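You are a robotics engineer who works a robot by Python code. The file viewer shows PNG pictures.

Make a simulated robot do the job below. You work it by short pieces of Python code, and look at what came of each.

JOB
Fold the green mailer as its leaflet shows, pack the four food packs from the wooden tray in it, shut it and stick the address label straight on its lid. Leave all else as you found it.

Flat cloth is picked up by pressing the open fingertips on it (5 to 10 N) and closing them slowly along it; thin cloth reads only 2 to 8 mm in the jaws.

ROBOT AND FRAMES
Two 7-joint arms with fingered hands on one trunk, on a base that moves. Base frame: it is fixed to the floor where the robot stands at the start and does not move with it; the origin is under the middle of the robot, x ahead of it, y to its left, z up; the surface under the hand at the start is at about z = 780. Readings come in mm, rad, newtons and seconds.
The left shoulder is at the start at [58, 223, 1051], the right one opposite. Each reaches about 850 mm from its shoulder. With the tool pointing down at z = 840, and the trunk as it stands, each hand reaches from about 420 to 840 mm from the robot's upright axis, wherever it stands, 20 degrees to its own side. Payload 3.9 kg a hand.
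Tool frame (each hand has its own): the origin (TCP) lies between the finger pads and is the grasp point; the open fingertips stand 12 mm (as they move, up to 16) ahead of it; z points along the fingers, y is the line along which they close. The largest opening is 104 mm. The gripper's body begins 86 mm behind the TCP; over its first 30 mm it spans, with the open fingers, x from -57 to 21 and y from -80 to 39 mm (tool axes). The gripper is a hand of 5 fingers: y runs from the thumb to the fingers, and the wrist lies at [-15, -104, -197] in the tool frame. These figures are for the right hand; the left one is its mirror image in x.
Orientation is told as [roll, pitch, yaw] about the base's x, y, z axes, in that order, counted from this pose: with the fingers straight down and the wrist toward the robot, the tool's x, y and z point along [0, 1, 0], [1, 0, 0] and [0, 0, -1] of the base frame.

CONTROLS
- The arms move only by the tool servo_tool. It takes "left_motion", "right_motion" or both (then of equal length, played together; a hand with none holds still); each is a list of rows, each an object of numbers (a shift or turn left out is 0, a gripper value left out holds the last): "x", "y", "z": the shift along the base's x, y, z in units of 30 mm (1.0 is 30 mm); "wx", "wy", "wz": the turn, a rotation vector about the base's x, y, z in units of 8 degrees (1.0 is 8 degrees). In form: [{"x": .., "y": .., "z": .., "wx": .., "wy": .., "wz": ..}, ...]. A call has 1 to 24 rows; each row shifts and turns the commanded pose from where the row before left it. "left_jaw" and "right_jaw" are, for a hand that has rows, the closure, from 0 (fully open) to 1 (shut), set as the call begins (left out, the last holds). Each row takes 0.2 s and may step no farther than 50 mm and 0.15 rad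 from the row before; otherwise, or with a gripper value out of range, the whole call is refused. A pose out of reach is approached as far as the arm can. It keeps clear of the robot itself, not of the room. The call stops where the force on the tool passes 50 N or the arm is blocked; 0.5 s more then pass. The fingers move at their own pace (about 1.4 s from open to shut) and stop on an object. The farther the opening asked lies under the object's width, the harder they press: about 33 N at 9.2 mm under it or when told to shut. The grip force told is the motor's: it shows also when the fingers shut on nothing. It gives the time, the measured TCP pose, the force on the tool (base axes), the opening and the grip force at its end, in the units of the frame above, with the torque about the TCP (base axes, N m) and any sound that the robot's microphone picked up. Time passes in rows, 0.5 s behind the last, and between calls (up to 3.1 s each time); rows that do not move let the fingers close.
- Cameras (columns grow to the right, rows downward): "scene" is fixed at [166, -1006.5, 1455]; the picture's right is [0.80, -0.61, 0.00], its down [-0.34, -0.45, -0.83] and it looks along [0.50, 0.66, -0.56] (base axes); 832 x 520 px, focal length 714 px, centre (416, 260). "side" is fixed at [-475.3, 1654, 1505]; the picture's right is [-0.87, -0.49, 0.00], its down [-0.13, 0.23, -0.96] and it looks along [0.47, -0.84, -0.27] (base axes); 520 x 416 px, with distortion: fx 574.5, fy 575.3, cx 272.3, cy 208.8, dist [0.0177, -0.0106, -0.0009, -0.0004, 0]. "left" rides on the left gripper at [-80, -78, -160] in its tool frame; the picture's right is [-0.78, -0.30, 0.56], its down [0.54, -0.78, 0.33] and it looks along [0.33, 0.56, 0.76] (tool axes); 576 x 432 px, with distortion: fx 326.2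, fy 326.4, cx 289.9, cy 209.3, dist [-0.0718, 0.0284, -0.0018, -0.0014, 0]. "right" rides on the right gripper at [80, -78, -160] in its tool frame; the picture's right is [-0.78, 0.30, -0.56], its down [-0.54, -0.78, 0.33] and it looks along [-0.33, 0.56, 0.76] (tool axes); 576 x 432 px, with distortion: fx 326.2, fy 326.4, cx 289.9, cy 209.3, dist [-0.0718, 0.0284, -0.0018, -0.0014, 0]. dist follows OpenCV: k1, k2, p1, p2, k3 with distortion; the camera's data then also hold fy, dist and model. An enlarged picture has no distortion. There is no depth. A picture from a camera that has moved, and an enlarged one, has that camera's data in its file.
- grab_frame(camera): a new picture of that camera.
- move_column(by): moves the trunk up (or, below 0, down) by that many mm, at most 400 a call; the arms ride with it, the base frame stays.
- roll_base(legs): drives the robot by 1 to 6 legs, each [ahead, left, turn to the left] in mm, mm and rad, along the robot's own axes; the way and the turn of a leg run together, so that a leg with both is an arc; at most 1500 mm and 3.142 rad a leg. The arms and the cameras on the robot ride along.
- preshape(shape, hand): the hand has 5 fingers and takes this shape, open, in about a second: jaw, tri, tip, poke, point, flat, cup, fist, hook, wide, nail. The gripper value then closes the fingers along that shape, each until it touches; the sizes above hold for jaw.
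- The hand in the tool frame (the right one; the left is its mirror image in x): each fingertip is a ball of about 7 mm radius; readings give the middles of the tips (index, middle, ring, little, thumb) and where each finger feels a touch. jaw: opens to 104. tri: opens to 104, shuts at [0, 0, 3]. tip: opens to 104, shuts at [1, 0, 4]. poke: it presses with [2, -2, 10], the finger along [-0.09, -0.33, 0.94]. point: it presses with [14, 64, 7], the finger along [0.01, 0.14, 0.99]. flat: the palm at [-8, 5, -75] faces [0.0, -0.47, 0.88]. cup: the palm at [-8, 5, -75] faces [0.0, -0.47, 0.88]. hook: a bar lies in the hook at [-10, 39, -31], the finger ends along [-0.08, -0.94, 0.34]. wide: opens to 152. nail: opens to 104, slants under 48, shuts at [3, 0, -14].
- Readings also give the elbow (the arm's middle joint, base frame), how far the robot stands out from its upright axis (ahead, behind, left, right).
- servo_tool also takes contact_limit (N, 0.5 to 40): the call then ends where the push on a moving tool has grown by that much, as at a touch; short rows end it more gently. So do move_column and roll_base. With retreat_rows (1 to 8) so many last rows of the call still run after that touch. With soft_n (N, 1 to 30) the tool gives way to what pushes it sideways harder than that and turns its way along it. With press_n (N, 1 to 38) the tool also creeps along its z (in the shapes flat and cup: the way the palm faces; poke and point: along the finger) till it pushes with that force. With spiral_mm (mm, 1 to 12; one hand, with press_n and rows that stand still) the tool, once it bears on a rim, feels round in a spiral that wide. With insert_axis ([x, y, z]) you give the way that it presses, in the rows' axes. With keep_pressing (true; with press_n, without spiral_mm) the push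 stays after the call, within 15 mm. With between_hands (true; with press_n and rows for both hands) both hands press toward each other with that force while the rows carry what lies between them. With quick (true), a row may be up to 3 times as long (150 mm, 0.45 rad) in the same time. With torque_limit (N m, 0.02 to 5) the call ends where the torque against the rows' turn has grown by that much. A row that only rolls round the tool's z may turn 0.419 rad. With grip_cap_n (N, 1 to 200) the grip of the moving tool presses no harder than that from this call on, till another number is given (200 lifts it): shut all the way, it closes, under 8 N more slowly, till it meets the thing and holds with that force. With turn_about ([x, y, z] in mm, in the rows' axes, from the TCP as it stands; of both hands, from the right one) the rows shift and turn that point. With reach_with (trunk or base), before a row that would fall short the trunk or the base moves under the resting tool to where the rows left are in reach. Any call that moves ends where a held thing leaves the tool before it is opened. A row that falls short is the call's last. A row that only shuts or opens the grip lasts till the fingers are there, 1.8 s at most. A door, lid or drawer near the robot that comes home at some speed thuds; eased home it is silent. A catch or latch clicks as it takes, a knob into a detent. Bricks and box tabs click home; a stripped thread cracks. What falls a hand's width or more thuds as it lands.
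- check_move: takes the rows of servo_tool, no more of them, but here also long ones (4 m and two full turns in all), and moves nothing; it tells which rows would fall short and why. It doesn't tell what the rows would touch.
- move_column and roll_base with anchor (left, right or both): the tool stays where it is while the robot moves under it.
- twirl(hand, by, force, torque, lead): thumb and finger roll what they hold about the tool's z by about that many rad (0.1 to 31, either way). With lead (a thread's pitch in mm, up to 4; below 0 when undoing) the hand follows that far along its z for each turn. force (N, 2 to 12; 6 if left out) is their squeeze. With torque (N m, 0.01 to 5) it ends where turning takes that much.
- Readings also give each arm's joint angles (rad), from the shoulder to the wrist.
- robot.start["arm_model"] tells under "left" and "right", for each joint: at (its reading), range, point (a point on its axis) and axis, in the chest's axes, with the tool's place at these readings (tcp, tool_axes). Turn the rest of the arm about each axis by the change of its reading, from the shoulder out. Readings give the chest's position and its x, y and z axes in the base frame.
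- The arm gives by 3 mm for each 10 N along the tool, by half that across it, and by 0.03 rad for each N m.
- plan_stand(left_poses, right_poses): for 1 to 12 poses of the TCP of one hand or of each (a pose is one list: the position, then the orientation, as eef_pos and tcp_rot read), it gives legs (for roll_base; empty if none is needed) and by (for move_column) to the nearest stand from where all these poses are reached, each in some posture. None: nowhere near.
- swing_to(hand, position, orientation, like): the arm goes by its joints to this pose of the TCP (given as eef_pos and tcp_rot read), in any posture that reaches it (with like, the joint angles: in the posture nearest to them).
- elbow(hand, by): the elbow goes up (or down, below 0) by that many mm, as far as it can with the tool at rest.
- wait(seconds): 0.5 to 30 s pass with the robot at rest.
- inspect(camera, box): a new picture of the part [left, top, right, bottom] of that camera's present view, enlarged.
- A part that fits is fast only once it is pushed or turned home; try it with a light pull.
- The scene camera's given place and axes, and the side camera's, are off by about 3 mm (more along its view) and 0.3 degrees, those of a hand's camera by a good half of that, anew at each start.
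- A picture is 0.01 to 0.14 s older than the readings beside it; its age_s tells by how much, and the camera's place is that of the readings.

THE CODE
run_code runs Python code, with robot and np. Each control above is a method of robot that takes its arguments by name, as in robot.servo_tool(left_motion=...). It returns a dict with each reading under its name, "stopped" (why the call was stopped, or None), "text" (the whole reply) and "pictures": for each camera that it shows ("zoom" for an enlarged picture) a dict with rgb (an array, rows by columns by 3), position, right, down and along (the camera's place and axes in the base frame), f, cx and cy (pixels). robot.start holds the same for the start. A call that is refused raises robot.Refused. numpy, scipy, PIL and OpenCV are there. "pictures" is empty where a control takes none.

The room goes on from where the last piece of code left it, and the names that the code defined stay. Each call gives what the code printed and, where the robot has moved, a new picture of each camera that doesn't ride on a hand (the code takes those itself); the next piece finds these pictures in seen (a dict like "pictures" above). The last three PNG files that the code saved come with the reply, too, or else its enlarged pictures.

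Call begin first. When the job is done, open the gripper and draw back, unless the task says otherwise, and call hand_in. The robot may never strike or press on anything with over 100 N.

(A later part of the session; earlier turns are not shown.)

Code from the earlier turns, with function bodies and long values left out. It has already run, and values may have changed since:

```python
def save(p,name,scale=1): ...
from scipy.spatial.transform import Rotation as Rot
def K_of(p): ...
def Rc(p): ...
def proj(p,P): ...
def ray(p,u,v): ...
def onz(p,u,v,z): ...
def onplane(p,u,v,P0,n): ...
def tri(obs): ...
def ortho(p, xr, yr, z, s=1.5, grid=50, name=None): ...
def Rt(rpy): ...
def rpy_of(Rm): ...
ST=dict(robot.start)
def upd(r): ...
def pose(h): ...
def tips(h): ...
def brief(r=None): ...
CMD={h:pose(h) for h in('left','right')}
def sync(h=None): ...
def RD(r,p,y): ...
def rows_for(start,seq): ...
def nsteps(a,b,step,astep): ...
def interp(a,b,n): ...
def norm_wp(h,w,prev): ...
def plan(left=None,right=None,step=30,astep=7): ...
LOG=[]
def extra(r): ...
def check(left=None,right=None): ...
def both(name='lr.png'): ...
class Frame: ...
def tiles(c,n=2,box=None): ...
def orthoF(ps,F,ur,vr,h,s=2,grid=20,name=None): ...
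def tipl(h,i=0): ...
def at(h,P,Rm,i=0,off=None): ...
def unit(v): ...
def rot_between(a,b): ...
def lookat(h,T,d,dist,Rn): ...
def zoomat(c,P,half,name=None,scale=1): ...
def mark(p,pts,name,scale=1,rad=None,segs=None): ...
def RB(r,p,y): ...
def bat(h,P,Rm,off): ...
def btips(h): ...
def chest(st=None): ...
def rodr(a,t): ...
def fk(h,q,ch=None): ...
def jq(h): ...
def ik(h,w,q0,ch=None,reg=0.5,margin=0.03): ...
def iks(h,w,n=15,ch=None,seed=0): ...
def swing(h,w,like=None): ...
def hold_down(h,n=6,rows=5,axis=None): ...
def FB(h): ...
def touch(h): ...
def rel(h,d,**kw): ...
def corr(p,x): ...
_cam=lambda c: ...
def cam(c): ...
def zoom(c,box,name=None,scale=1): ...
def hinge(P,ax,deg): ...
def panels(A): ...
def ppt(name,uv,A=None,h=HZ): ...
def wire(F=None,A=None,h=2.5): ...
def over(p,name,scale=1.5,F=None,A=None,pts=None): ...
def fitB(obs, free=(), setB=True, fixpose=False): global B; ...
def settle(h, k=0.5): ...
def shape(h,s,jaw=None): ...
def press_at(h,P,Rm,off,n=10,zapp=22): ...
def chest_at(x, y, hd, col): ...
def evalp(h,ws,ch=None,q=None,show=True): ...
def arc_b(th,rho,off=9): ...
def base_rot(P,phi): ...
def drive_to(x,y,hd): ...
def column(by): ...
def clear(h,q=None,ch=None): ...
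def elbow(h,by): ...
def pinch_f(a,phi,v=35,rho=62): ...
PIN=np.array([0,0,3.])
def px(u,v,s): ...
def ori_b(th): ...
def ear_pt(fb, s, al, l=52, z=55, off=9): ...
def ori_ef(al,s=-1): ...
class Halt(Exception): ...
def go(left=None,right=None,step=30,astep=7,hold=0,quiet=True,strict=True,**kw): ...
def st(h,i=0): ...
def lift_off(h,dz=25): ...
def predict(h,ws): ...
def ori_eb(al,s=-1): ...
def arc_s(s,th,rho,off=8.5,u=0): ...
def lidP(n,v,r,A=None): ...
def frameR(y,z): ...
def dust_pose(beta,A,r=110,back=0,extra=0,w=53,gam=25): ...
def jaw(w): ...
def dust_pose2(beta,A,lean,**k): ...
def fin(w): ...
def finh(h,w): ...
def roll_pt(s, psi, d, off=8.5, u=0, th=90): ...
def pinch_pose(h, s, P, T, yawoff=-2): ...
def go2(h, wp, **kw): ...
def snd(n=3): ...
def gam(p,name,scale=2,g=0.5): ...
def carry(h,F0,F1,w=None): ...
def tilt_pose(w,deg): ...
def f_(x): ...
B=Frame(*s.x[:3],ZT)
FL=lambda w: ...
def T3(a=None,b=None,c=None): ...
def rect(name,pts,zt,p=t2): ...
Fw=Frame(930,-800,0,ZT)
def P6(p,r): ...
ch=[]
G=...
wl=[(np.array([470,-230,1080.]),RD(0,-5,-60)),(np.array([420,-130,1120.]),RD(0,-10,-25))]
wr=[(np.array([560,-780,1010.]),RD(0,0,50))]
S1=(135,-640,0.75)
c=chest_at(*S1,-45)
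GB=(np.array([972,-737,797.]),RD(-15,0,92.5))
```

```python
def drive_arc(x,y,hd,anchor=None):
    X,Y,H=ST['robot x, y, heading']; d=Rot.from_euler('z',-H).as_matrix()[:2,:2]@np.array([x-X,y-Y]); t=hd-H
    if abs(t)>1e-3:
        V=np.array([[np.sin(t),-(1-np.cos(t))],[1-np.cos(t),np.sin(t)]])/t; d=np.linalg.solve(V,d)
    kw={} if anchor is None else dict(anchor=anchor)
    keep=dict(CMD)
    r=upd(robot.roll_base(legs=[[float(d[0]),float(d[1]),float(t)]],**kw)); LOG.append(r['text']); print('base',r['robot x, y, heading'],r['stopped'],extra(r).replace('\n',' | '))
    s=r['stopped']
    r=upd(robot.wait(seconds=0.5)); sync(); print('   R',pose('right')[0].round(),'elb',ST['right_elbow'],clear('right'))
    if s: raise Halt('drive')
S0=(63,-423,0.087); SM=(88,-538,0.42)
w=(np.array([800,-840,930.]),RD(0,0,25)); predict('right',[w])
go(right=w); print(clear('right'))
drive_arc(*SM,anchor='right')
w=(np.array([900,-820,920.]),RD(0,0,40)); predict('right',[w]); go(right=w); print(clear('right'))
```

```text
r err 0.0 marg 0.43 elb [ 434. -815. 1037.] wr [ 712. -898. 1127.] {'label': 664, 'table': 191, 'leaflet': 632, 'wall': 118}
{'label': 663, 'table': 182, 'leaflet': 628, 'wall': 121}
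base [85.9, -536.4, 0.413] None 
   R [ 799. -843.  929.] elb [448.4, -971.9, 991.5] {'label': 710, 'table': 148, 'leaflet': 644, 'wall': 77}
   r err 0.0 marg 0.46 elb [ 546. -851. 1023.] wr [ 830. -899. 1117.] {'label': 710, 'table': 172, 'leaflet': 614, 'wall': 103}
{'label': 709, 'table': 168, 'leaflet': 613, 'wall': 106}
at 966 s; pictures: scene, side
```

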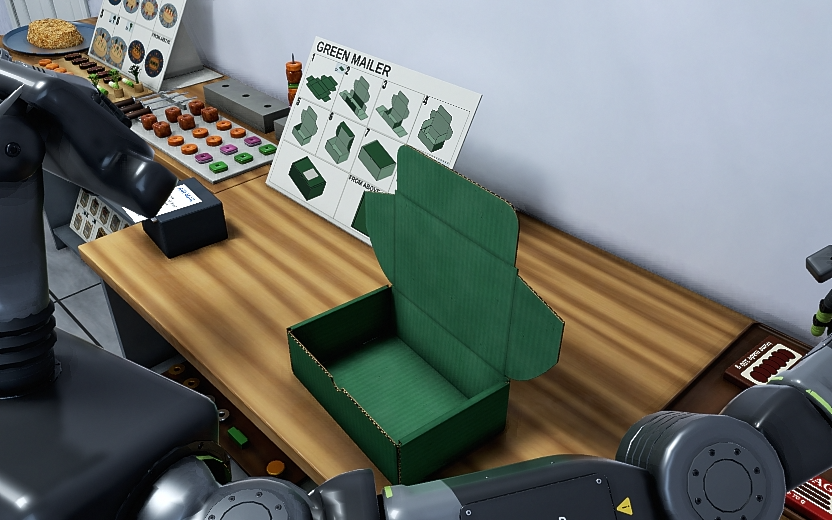

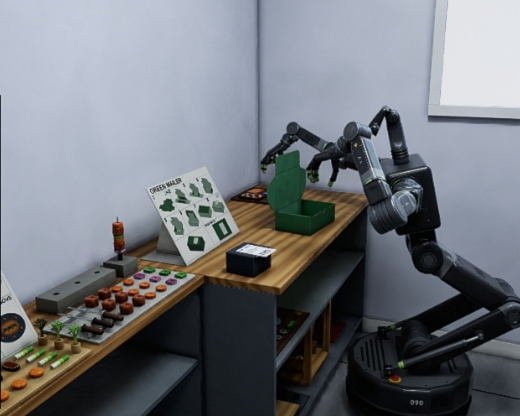

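```python
drive_arc(*S1,anchor='right')
RBi=RD(-15,0,92.5)
ws=[(np.array([950,-760,890.]),RD(-8,0,70)),(np.array([972,-737,860.]),RBi),(np.array([972,-737,797.]),RBi)]
predict('right',ws); print(check(right=ws)[:300])
go(right=ws[:2],hold=1); brief(); print(clear('right'))
t3=cam('right'); save(t3,'a.png',2)
orthoF(t3,Fw,(-60,190),(-110,170),20.5,s=3,grid=20,name='b.png')
```

```text
base [140.3, -640.8, 0.751] None 
   R [ 900. -820.  919.] elb [560.4, -1001.5, 1018.2] {'label': 738, 'table': 162, 'leaflet': 621, 'wall': 35}
   r err 0.0 marg 0.58 elb [ 626. -924.  984.] wr [ 902. -854. 1087.] {'label': 738, 'table': 143, 'leaflet': 574, 'wall': 102}
   r err 0.0 marg 0.49 elb [ 649. -879.  977.] wr [ 940. -843. 1054.] {'label': 738, 'table': 136, 'leaflet': 564, 'wall': 145}
   r err 0.0 marg 0.62 elb [ 643. -888.  954.] wr [ 940. -843.  991.] {'label': 738, 'table': 113, 'leaflet': 563, 'wall': 136}
every row is in reach
right fingertips at the last pose, as now bent (base frame): [[962.0, -684.0, 791.0], [979.0, -683.0, 796.0], [982.0, -743.0, 858.0], [991.0, -744.0, 867.0], [975.0, -790.0, 795.0]]
L p=[ 235.5 -192.  1061. ] rpy=[-0.3 -8.8 13.4] F=[0.2 0.3 0.1] w=41.3 g=0.0 elb=[ -93. -130. 1022.]
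R p=[ 971.8 -735.9  858.7] rpy=[-14.8   0.1  92.4] F=[-0.2 -0.2 -0.6] w=92.2 g=0.1 elb=[ 649. -877.  971.]
t=972.2 stopped=None
{'label': 737, 'table': 131, 'leaflet': 562, 'wall': 146}
at 972 s; pictures: scene, side, a.png, b.png
```

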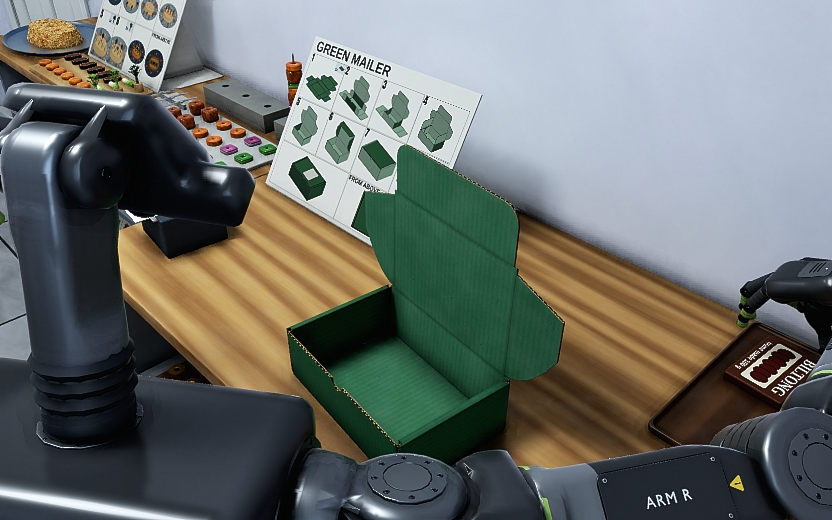

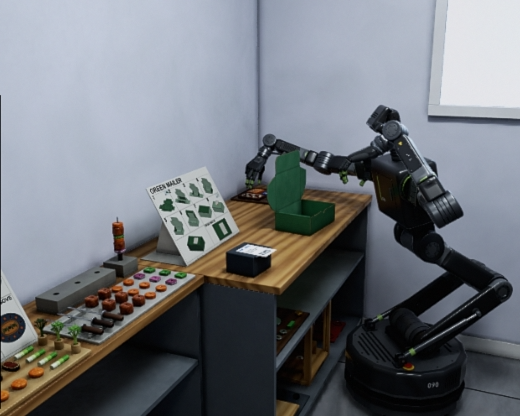

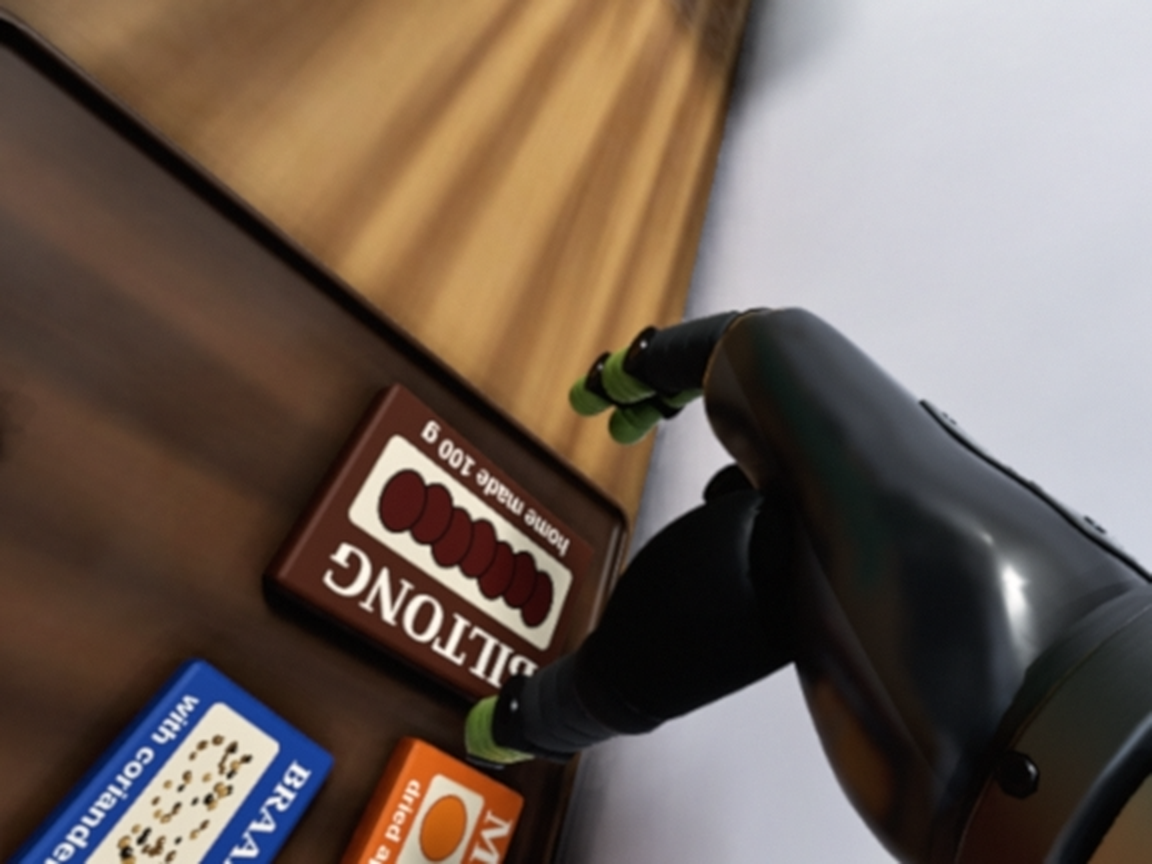

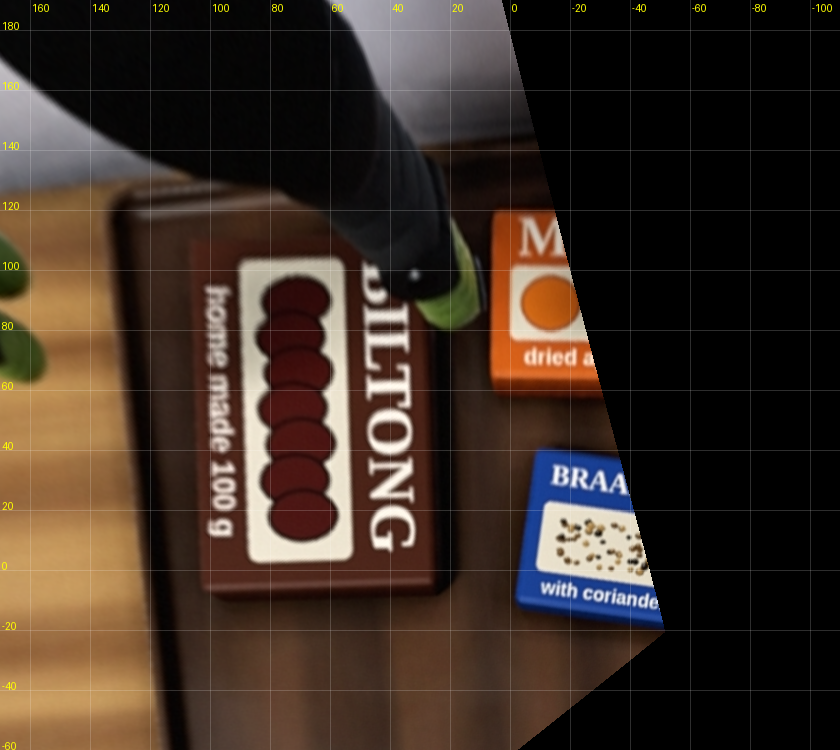

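```python
def grab(h,P,Rm,w_open,cap=12,zfloor=786,lift=60):
    P=np.array(P,float)
    go(**{h:(np.r_[P[:2],zfloor+42],Rm)},step=15,hold=2,**{h+'_jaw':jaw(w_open)}); 
    for k in range(2):
        e=np.r_[P[:2]-pose(h)[0][:2],0]; settle(h,0.6)
        go(**{h:(np.r_[P[:2],zfloor+36-6*k],Rm)},step=5)
    print('hover',pose(h)[0].round(1),ST[h+'_width'])
    r=go2(h,(np.r_[P[:2],zfloor+6],Rm),step=2,contact_limit=2); print('down',tips(h)[[0,1,4]].round(1).tolist(),touch(h),ST[h+'_wrist_force'])
def close_lift(h,cap=12,lift=60,up=0.7):
    go2(h,(CMD[h][0]+[0,0,up],CMD[h][1]),hold=7,**{h+'_jaw':1},grip_cap_n=cap); print('closed',ST[h+'_width'],ST[h+'_finger_force'],touch(h),ST[h+'_wrist_force'])
    r=go2(h,(CMD[h][0]+[0,0,lift],CMD[h][1]),step=8,hold=3); print('lifted',ST[h+'_width'],touch(h),ST[h+'_mean force']); snd(2)
grab('right',[975,-735.5],RBi,88)
t4=cam('right'); save(t4,'a.png',2)
```

```text
hover [ 974.6 -735.9  816.5] 89.8
STOP stopped in row 12 (right hand): the force on the tool changed by as much as was asked; the
down [[965.0, -685.9, 793.5], [983.1, -684.6, 797.6], [977.9, -787.7, 795.9]]  [0.3, -0.3, -0.3]
at 978 s; pictures: scene, side, a.png
```

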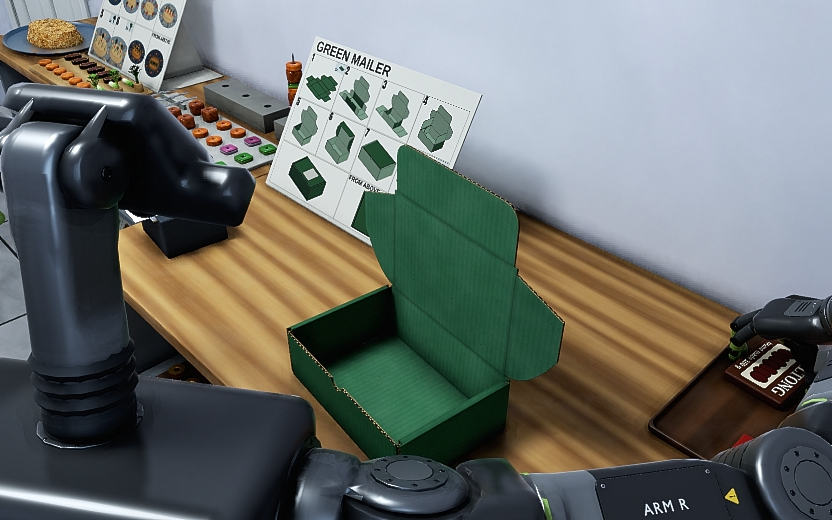

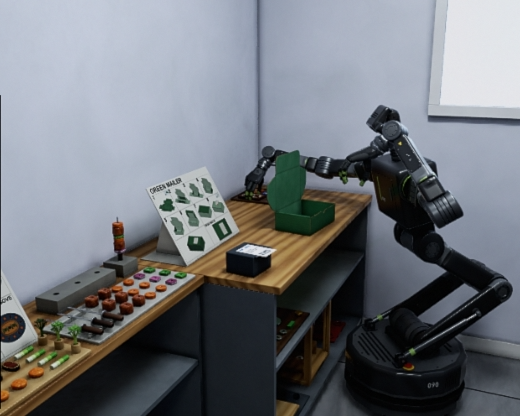

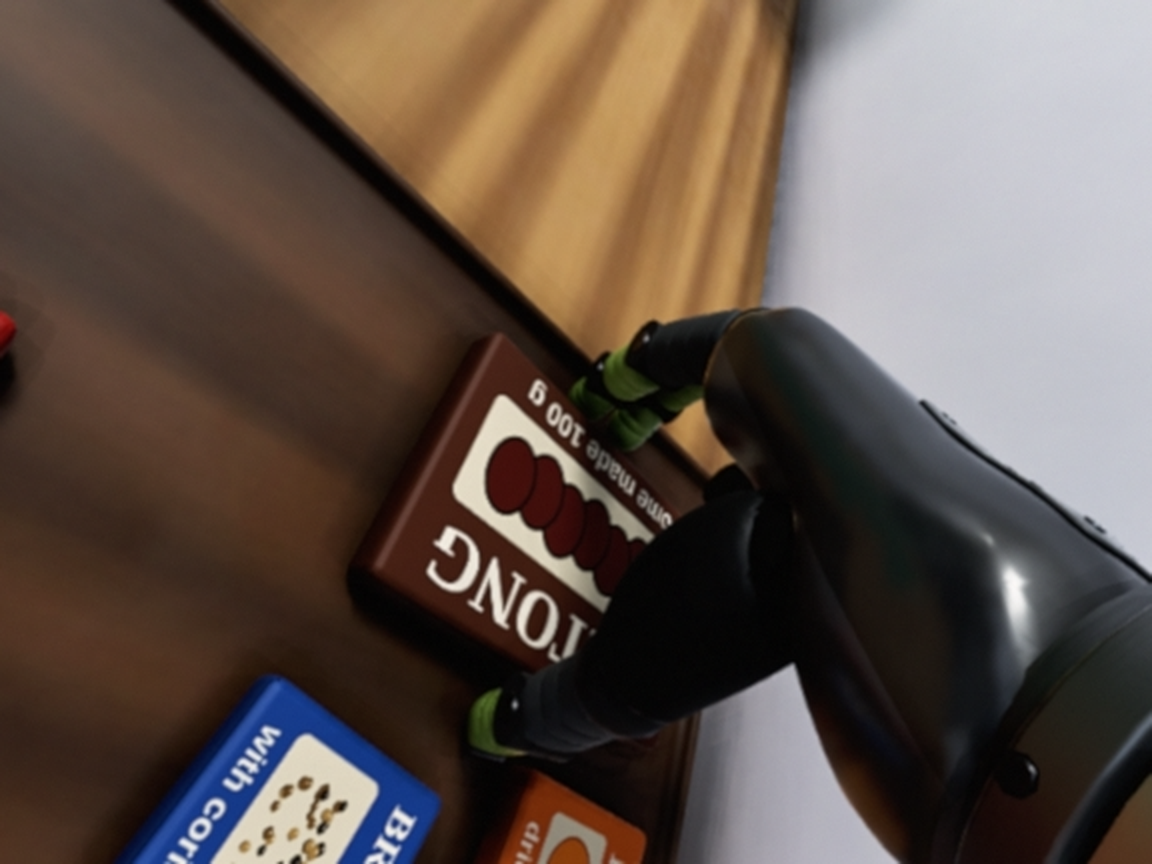

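```python
RBi2=RD(-8,0,92.5); w=(np.array([978,-735.5,799.5]),RBi2)
predict('right',[w,(w[0]+[0,0,70],RBi2)]); c=check(right=[w,(w[0]+[0,0,70],RBi2)]); print(c[:200])
if 'every row' in c:
    go2('right',w,step=2,astep=2,contact_limit=4); print(tips('right')[[0,1,4]].round(1))
close_lift('right',12,50)
t4=cam('right'); save(t4,'a.png',2); z=zoomat('side',pose('right')[0],45); save(z,'b.png',2)
```

```text
r err 0.0 marg 0.28 elb [ 668. -821.  979.] wr [ 970. -840.  997.] {'label': 739, 'table': 137, 'leaflet': 543, 'wall': 144}
   r err 0.9 marg 0.09 elb [ 671. -798. 1033.] wr [ 969. -840. 1067.] {'label': 739, 'table': 161, 'leaflet': 535, 'wall': 145}
every row is in reach
right fingertips at the last pose, as now bent (base frame): [[968.0, -684.0, 866.0], [986.0, -683.0, 868.0], [996.0, -741.0, 928.0], [1007.0, -741.0, 937.0], [982.0, -787.0, 867
[[ 967.8 -683.7  795.2]
 [ 986.2 -682.3  797.1]
 [ 981.9 -785.4  796.6]]
closed 79.3 12.8 [[9.1, 38.7, 3.4], [-8.5, 38.9, 3.3], -, -, [-0.3, -41.4, 2.2]] [0.3, 0.0, -0.4]
lifted 79.3 [[8.7, 38.2, 4.2], [-8.0, 38.8, 4.2], -, -, [-0.4, -41.5, 1.2]] [-0.17, 0.19, -0.95]
at 985 s; pictures: scene, side, a.png, b.png
```

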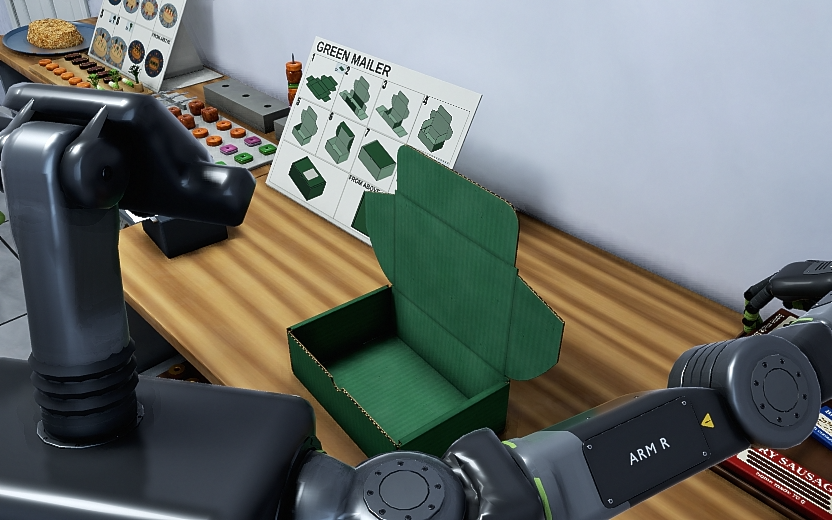

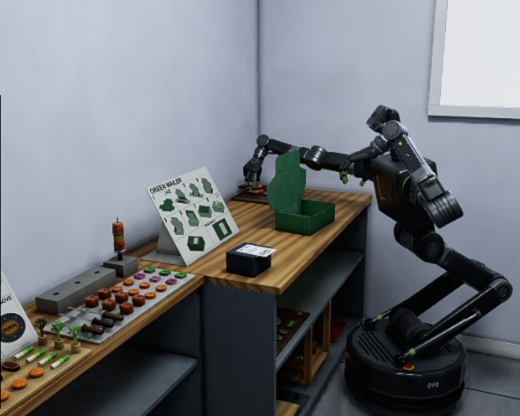

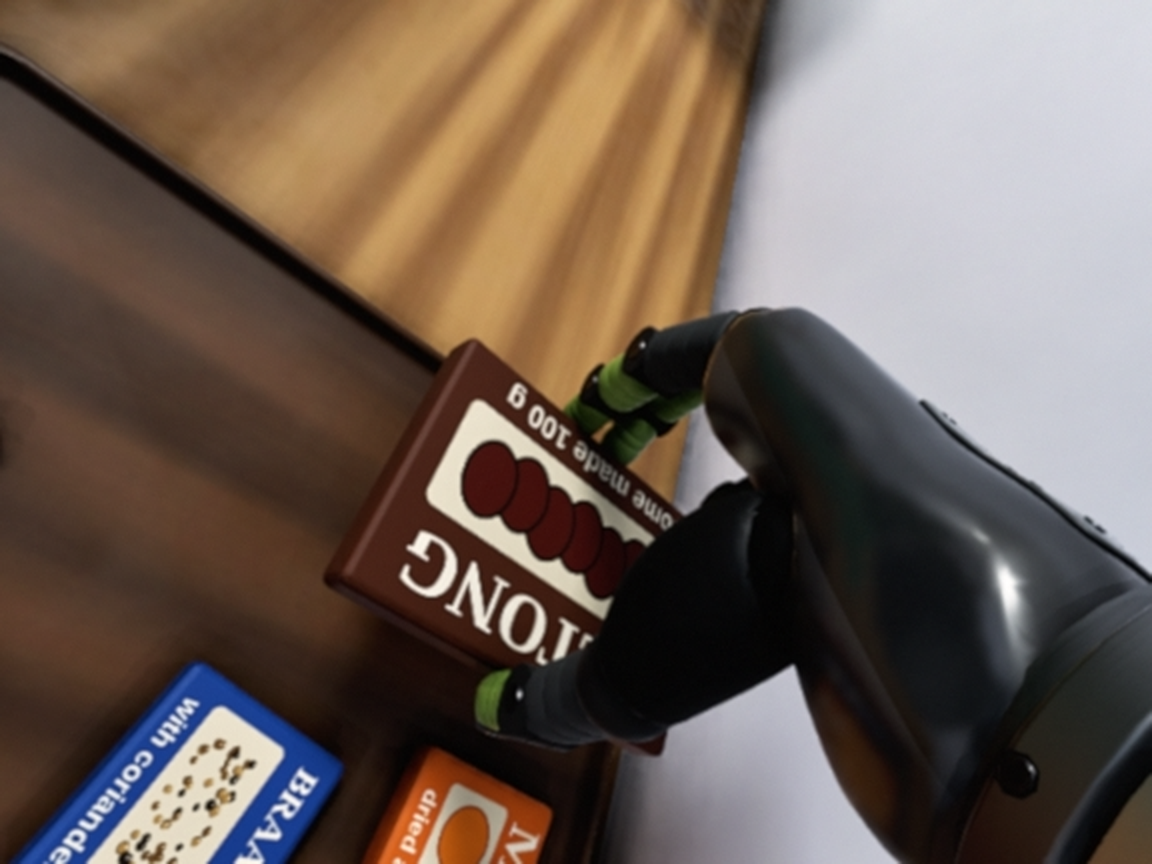

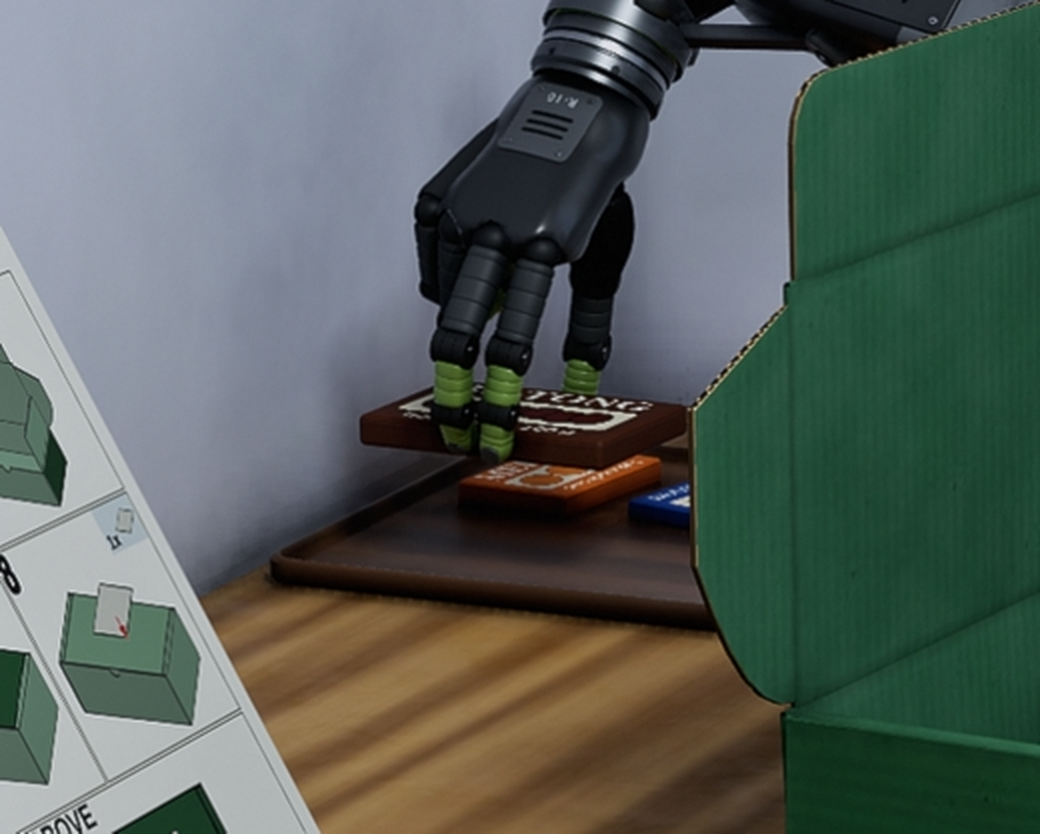

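```python
def to_box(roll=0,yaw0=50,start=True):
    if start:
        go(right=(np.array([915,-790,880.]),RD(roll,0,yaw0)),step=25); print(clear('right'))
        drive_arc(*SM,anchor='right')
    go(right=(np.array([780,-810,900.]),RD(roll,0,yaw0)),step=25); print(clear('right'))
    drive_arc(*S0,anchor='right')
to_box(-8)
RP=RB(-8,0,90)
ws=[(np.array([560,-780,915.]),RD(-8,0,65)),bat('right',[-10,-150,135],RB(-8,0,85),[0,0,0]),bat('right',[0,33,130],RP,[0,0,0])]
predict('right',ws+[bat('right',[0,33,15],RP,[0,0,0])])
go(right=ws,step=25,hold=1); print(ST['right_width'],touch('right'))
z=zoomat('scene',B.w([0,0,80]),190); over(z,'a.png',1.5); t4=cam('right'); over(t4,'b.png',2)
```

```text
{'label': 739, 'table': 161, 'leaflet': 583, 'wall': 40}
base [85.5, -541.8, 0.418] None right_touch: [[9.3, 39.1, 3.9], [-9.0, 38.7, 3.8], -, -, [-0.1, -40.7, 2.0]]
   R [ 914. -793.  881.] elb [545.8, -844.2, 987.8] {'label': 711, 'table': 146, 'leaflet': 583, 'wall': 139}
{'label': 711, 'table': 127, 'leaflet': 620, 'wall': 75}
base [61.5, -416.4, 0.085] None right_touch: [[8.5, 39.5, 4.3], [-8.7, 39.4, 4.5], -, -, [-1.4, -40.9, 2.8]]
   R [ 780. -809.  901.] elb [422.4, -829.8, 981.1] {'label': 661, 'table': 142, 'leaflet': 620, 'wall': 139}
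   r err 0.0 marg 0.59 elb [ 240. -954.  991.] wr [ 504. -869. 1112.] {'label': 661, 'table': 236, 'leaflet': 675, 'wall': 120}
   r err 0.0 marg 0.54 elb [ 336. -911.  969.] wr [ 516. -713. 1112.] {'label': 661, 'table': 189, 'leaflet': 542, 'wall': 150}
   r err 0.0 marg 0.63 elb [ 450. -788.  970.] wr [ 535. -531. 1107.] {'label': 556, 'table': 129, 'leaflet': 395, 'wall': 260}
   r err 0.0 marg 0.56 elb [ 430. -804.  912.] wr [ 535. -531.  992.] {'label': 520, 'table': 70, 'leaflet': 349, 'wall': 246}
78.2 [[7.6, 39.1, 3.8], [-9.2, 38.8, 4.1], -, -, [0.5, -40.9, 1.6]]
at 1003 s; pictures: scene, side, a.png, b.png
```

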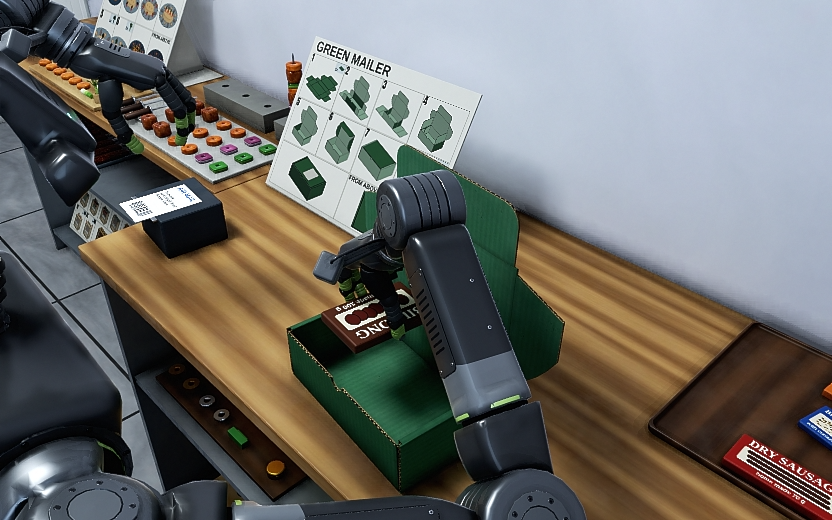

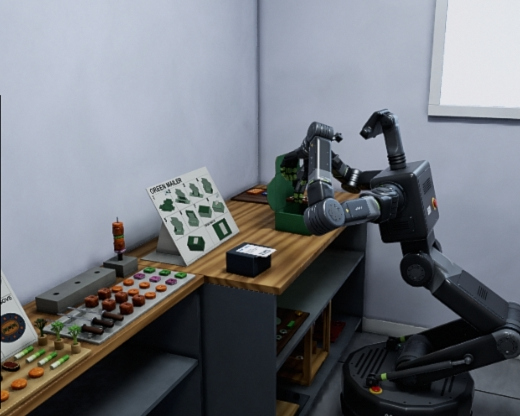

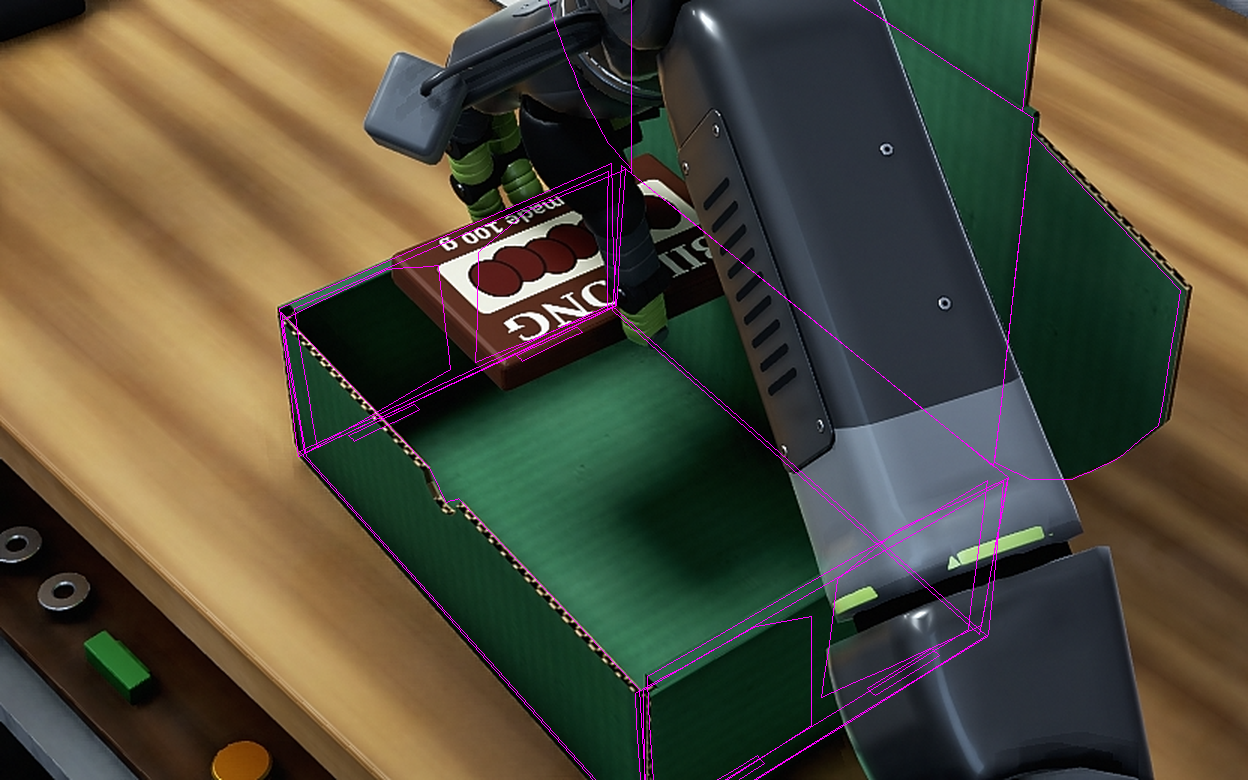

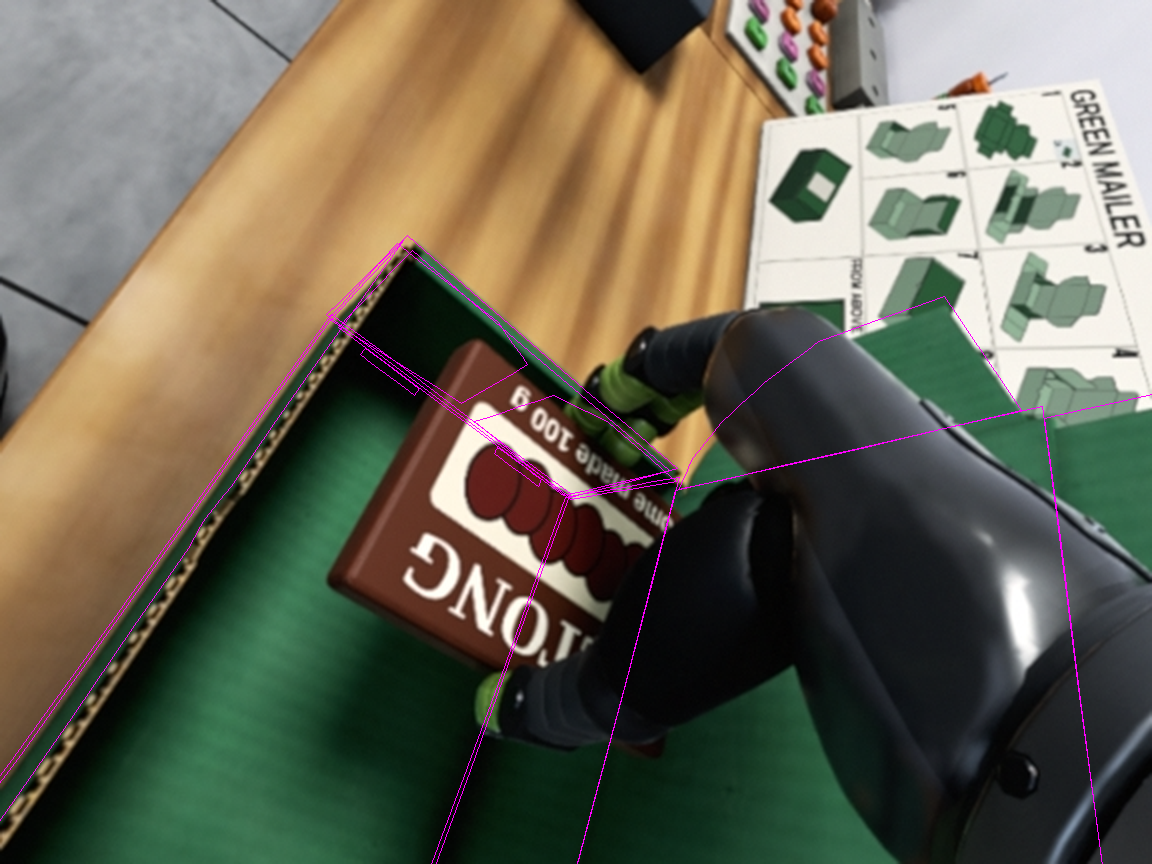

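```python
def put(h,uv,Rm,zexp,w_open,zout=130):
    go(**{h:bat(h,[uv[0],uv[1],zexp+45],Rm,[0,0,0])},step=12,contact_limit=6); 
    if ST['stopped']: print('early touch',B.l(pose(h)[0]),touch(h),FB(h)); raise Halt('touch')
    settle(h,0.6)
    go(**{h:bat(h,[uv[0],uv[1],zexp+12],Rm,[0,0,0])},step=6,contact_limit=5)
    if ST['stopped']: print('early touch',B.l(pose(h)[0]),touch(h),FB(h)); raise Halt('touch')
    r=go2(h,bat(h,[uv[0],uv[1],zexp-6],Rm,[0,0,0]),step=2,contact_limit=2.5); print('down',B.l(pose(h)[0]),FB(h),touch(h))
    if abs(B.l(pose(h)[0])[2]-zexp)>5: raise Halt('height')
    go2(h,CMD[h],hold=3,**{h+'_jaw':jaw(w_open)}); print('open',ST[h+'_width'],touch(h),FB(h))
    go2(h,bat(h,[uv[0],uv[1],zout],Rm,[0,0,0]),step=12,contact_limit=6); snd(4)
elbow('right',60)
put('right',[1,33],RP,16.6,92)
z=zoomat('scene',B.w([0,0,60]),150); over(z,'a.png',1.5); t4=cam('right'); over(t4,'b.png',2)
```

```text
right elbow [449.4, -794.0, 982.2] {'label': 555, 'table': 141, 'leaflet': 396, 'wall': 255} right_touch: [[8.4, 38.8, 4.7], [-8.8, 38.5, 3.3], -, -, [-0.1, -41.2, 2.4]]
STOP stopped in row 8 (right hand): the force on the tool changed by as much as was asked; the 
down [ 0.4 33.4 18.3] [-0.3  0.6  0. ] [[8.3, 38.5, 4.0], [-9.6, 38.3, 4.6], -, -, [0.1, -41.4, 2.4]]
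open 90.7  [-0.  -0.2 -0.2]
at 1018 s; pictures: scene, side, a.png, b.png
```

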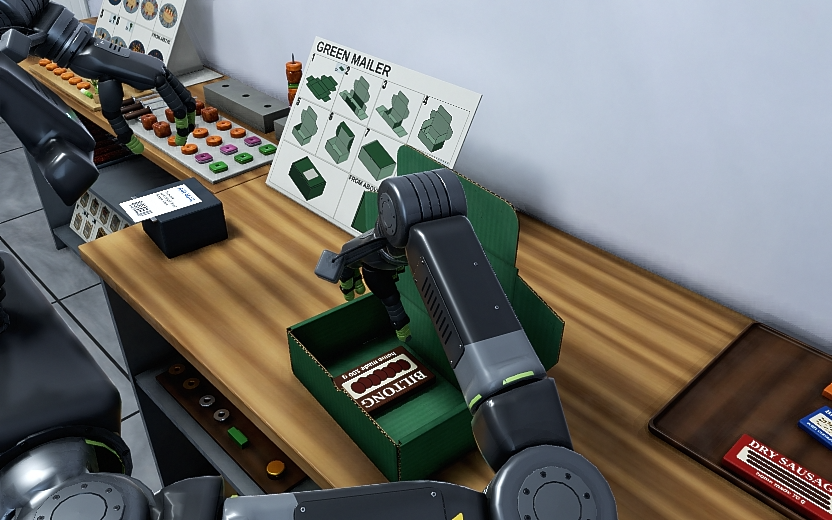

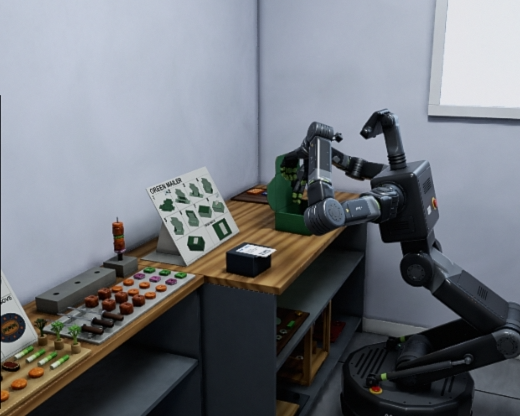

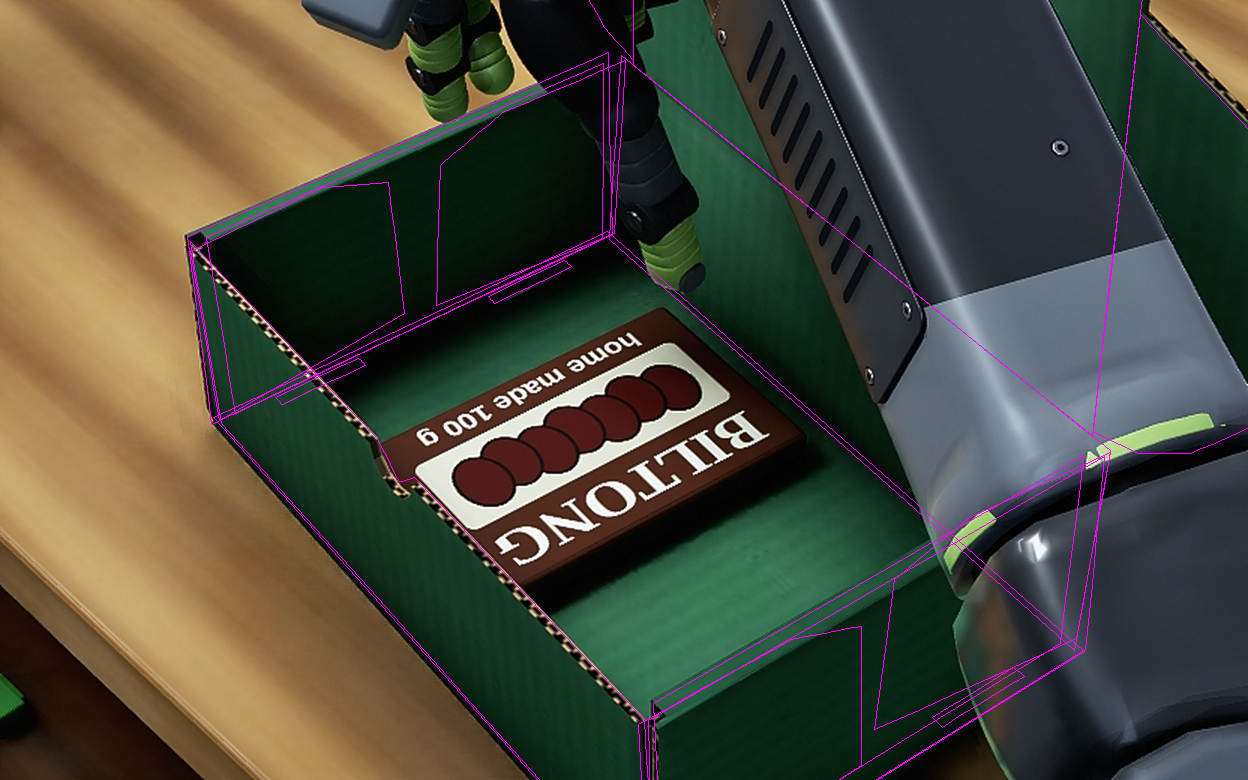

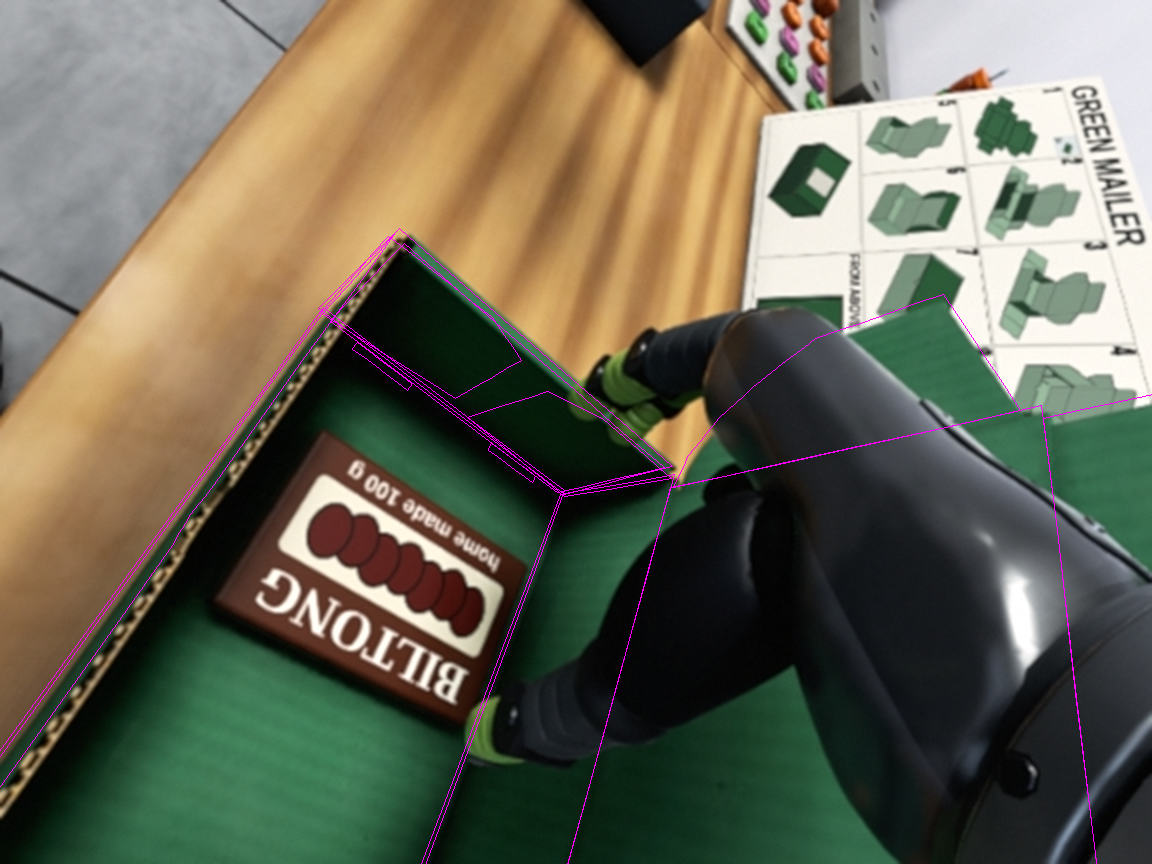

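```python
RS=RD(0,0,6)
ws=[bat('right',[-10,-150,135],RB(0,0,85),[0,0,0]),(np.array([570,-780,915.]),RD(0,0,60)),(np.array([740,-830,890.]),RD(0,0,20)),(np.array([824,-843.6,850.]),RS)]
predict('right',ws+[(np.array([824,-843.6,797.]),RS)]); c=check(right=ws+[(np.array([824,-843.6,797.]),RS)]); print(c[:200])
go(right=ws[:3],right_jaw=jaw(66))
if 'every row' not in c: drive_arc(72,-480,0.25,anchor='right')
go(right=ws[3],hold=1); print(clear('right'))
t3=cam('right'); save(t3,'a.png',2)
orthoF(t3,Fw,(-170,60),(-150,70),18,s=3.5,grid=20,name='b.png')
```

```text
r err 0.0 marg 0.51 elb [ 348. -903.  976.] wr [ 543. -715. 1112.] {'label': 659, 'table': 174, 'leaflet': 530, 'wall': 157}
   r err 0.0 marg 0.53 elb [ 261. -946.  992.] wr [ 531. -878. 1112.] {'label': 659, 'table': 219, 'leaflet': 673, 'wall': 124}
   r err 0.0 marg 0.72 elb [ 361. -894.  988.] wr [ 647. -880. 1087.] {'label': 659, 'table': 175, 'leaflet': 632, 'wall': 144}
   r err 0.0 marg 0.62 elb [ 427. -827.  992.] wr [ 722. -870. 1047.] {'label': 659, 'table': 151, 'leaflet': 599, 'wall': 145}
   r err 0.0 marg 0.64 elb [ 422. -831.  967.] wr [ 722. -870.  994.] {'label': 659, 'table': 125, 'leaflet': 591, 'wall': 145}
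every row is in reach
right fingertips at the last pose, as now bent (base frame): [[876.0, -829.0, 792.0], [877.0, -847.0, 792.0], [819.0, -869.0, 851.0], [820.0, -881.0, 859.0], [770.0, -849.0, 793.
{'label': 661, 'table': 145, 'leaflet': 597, 'wall': 148}
at 1024 s; pictures: scene, side, a.png, b.png
```

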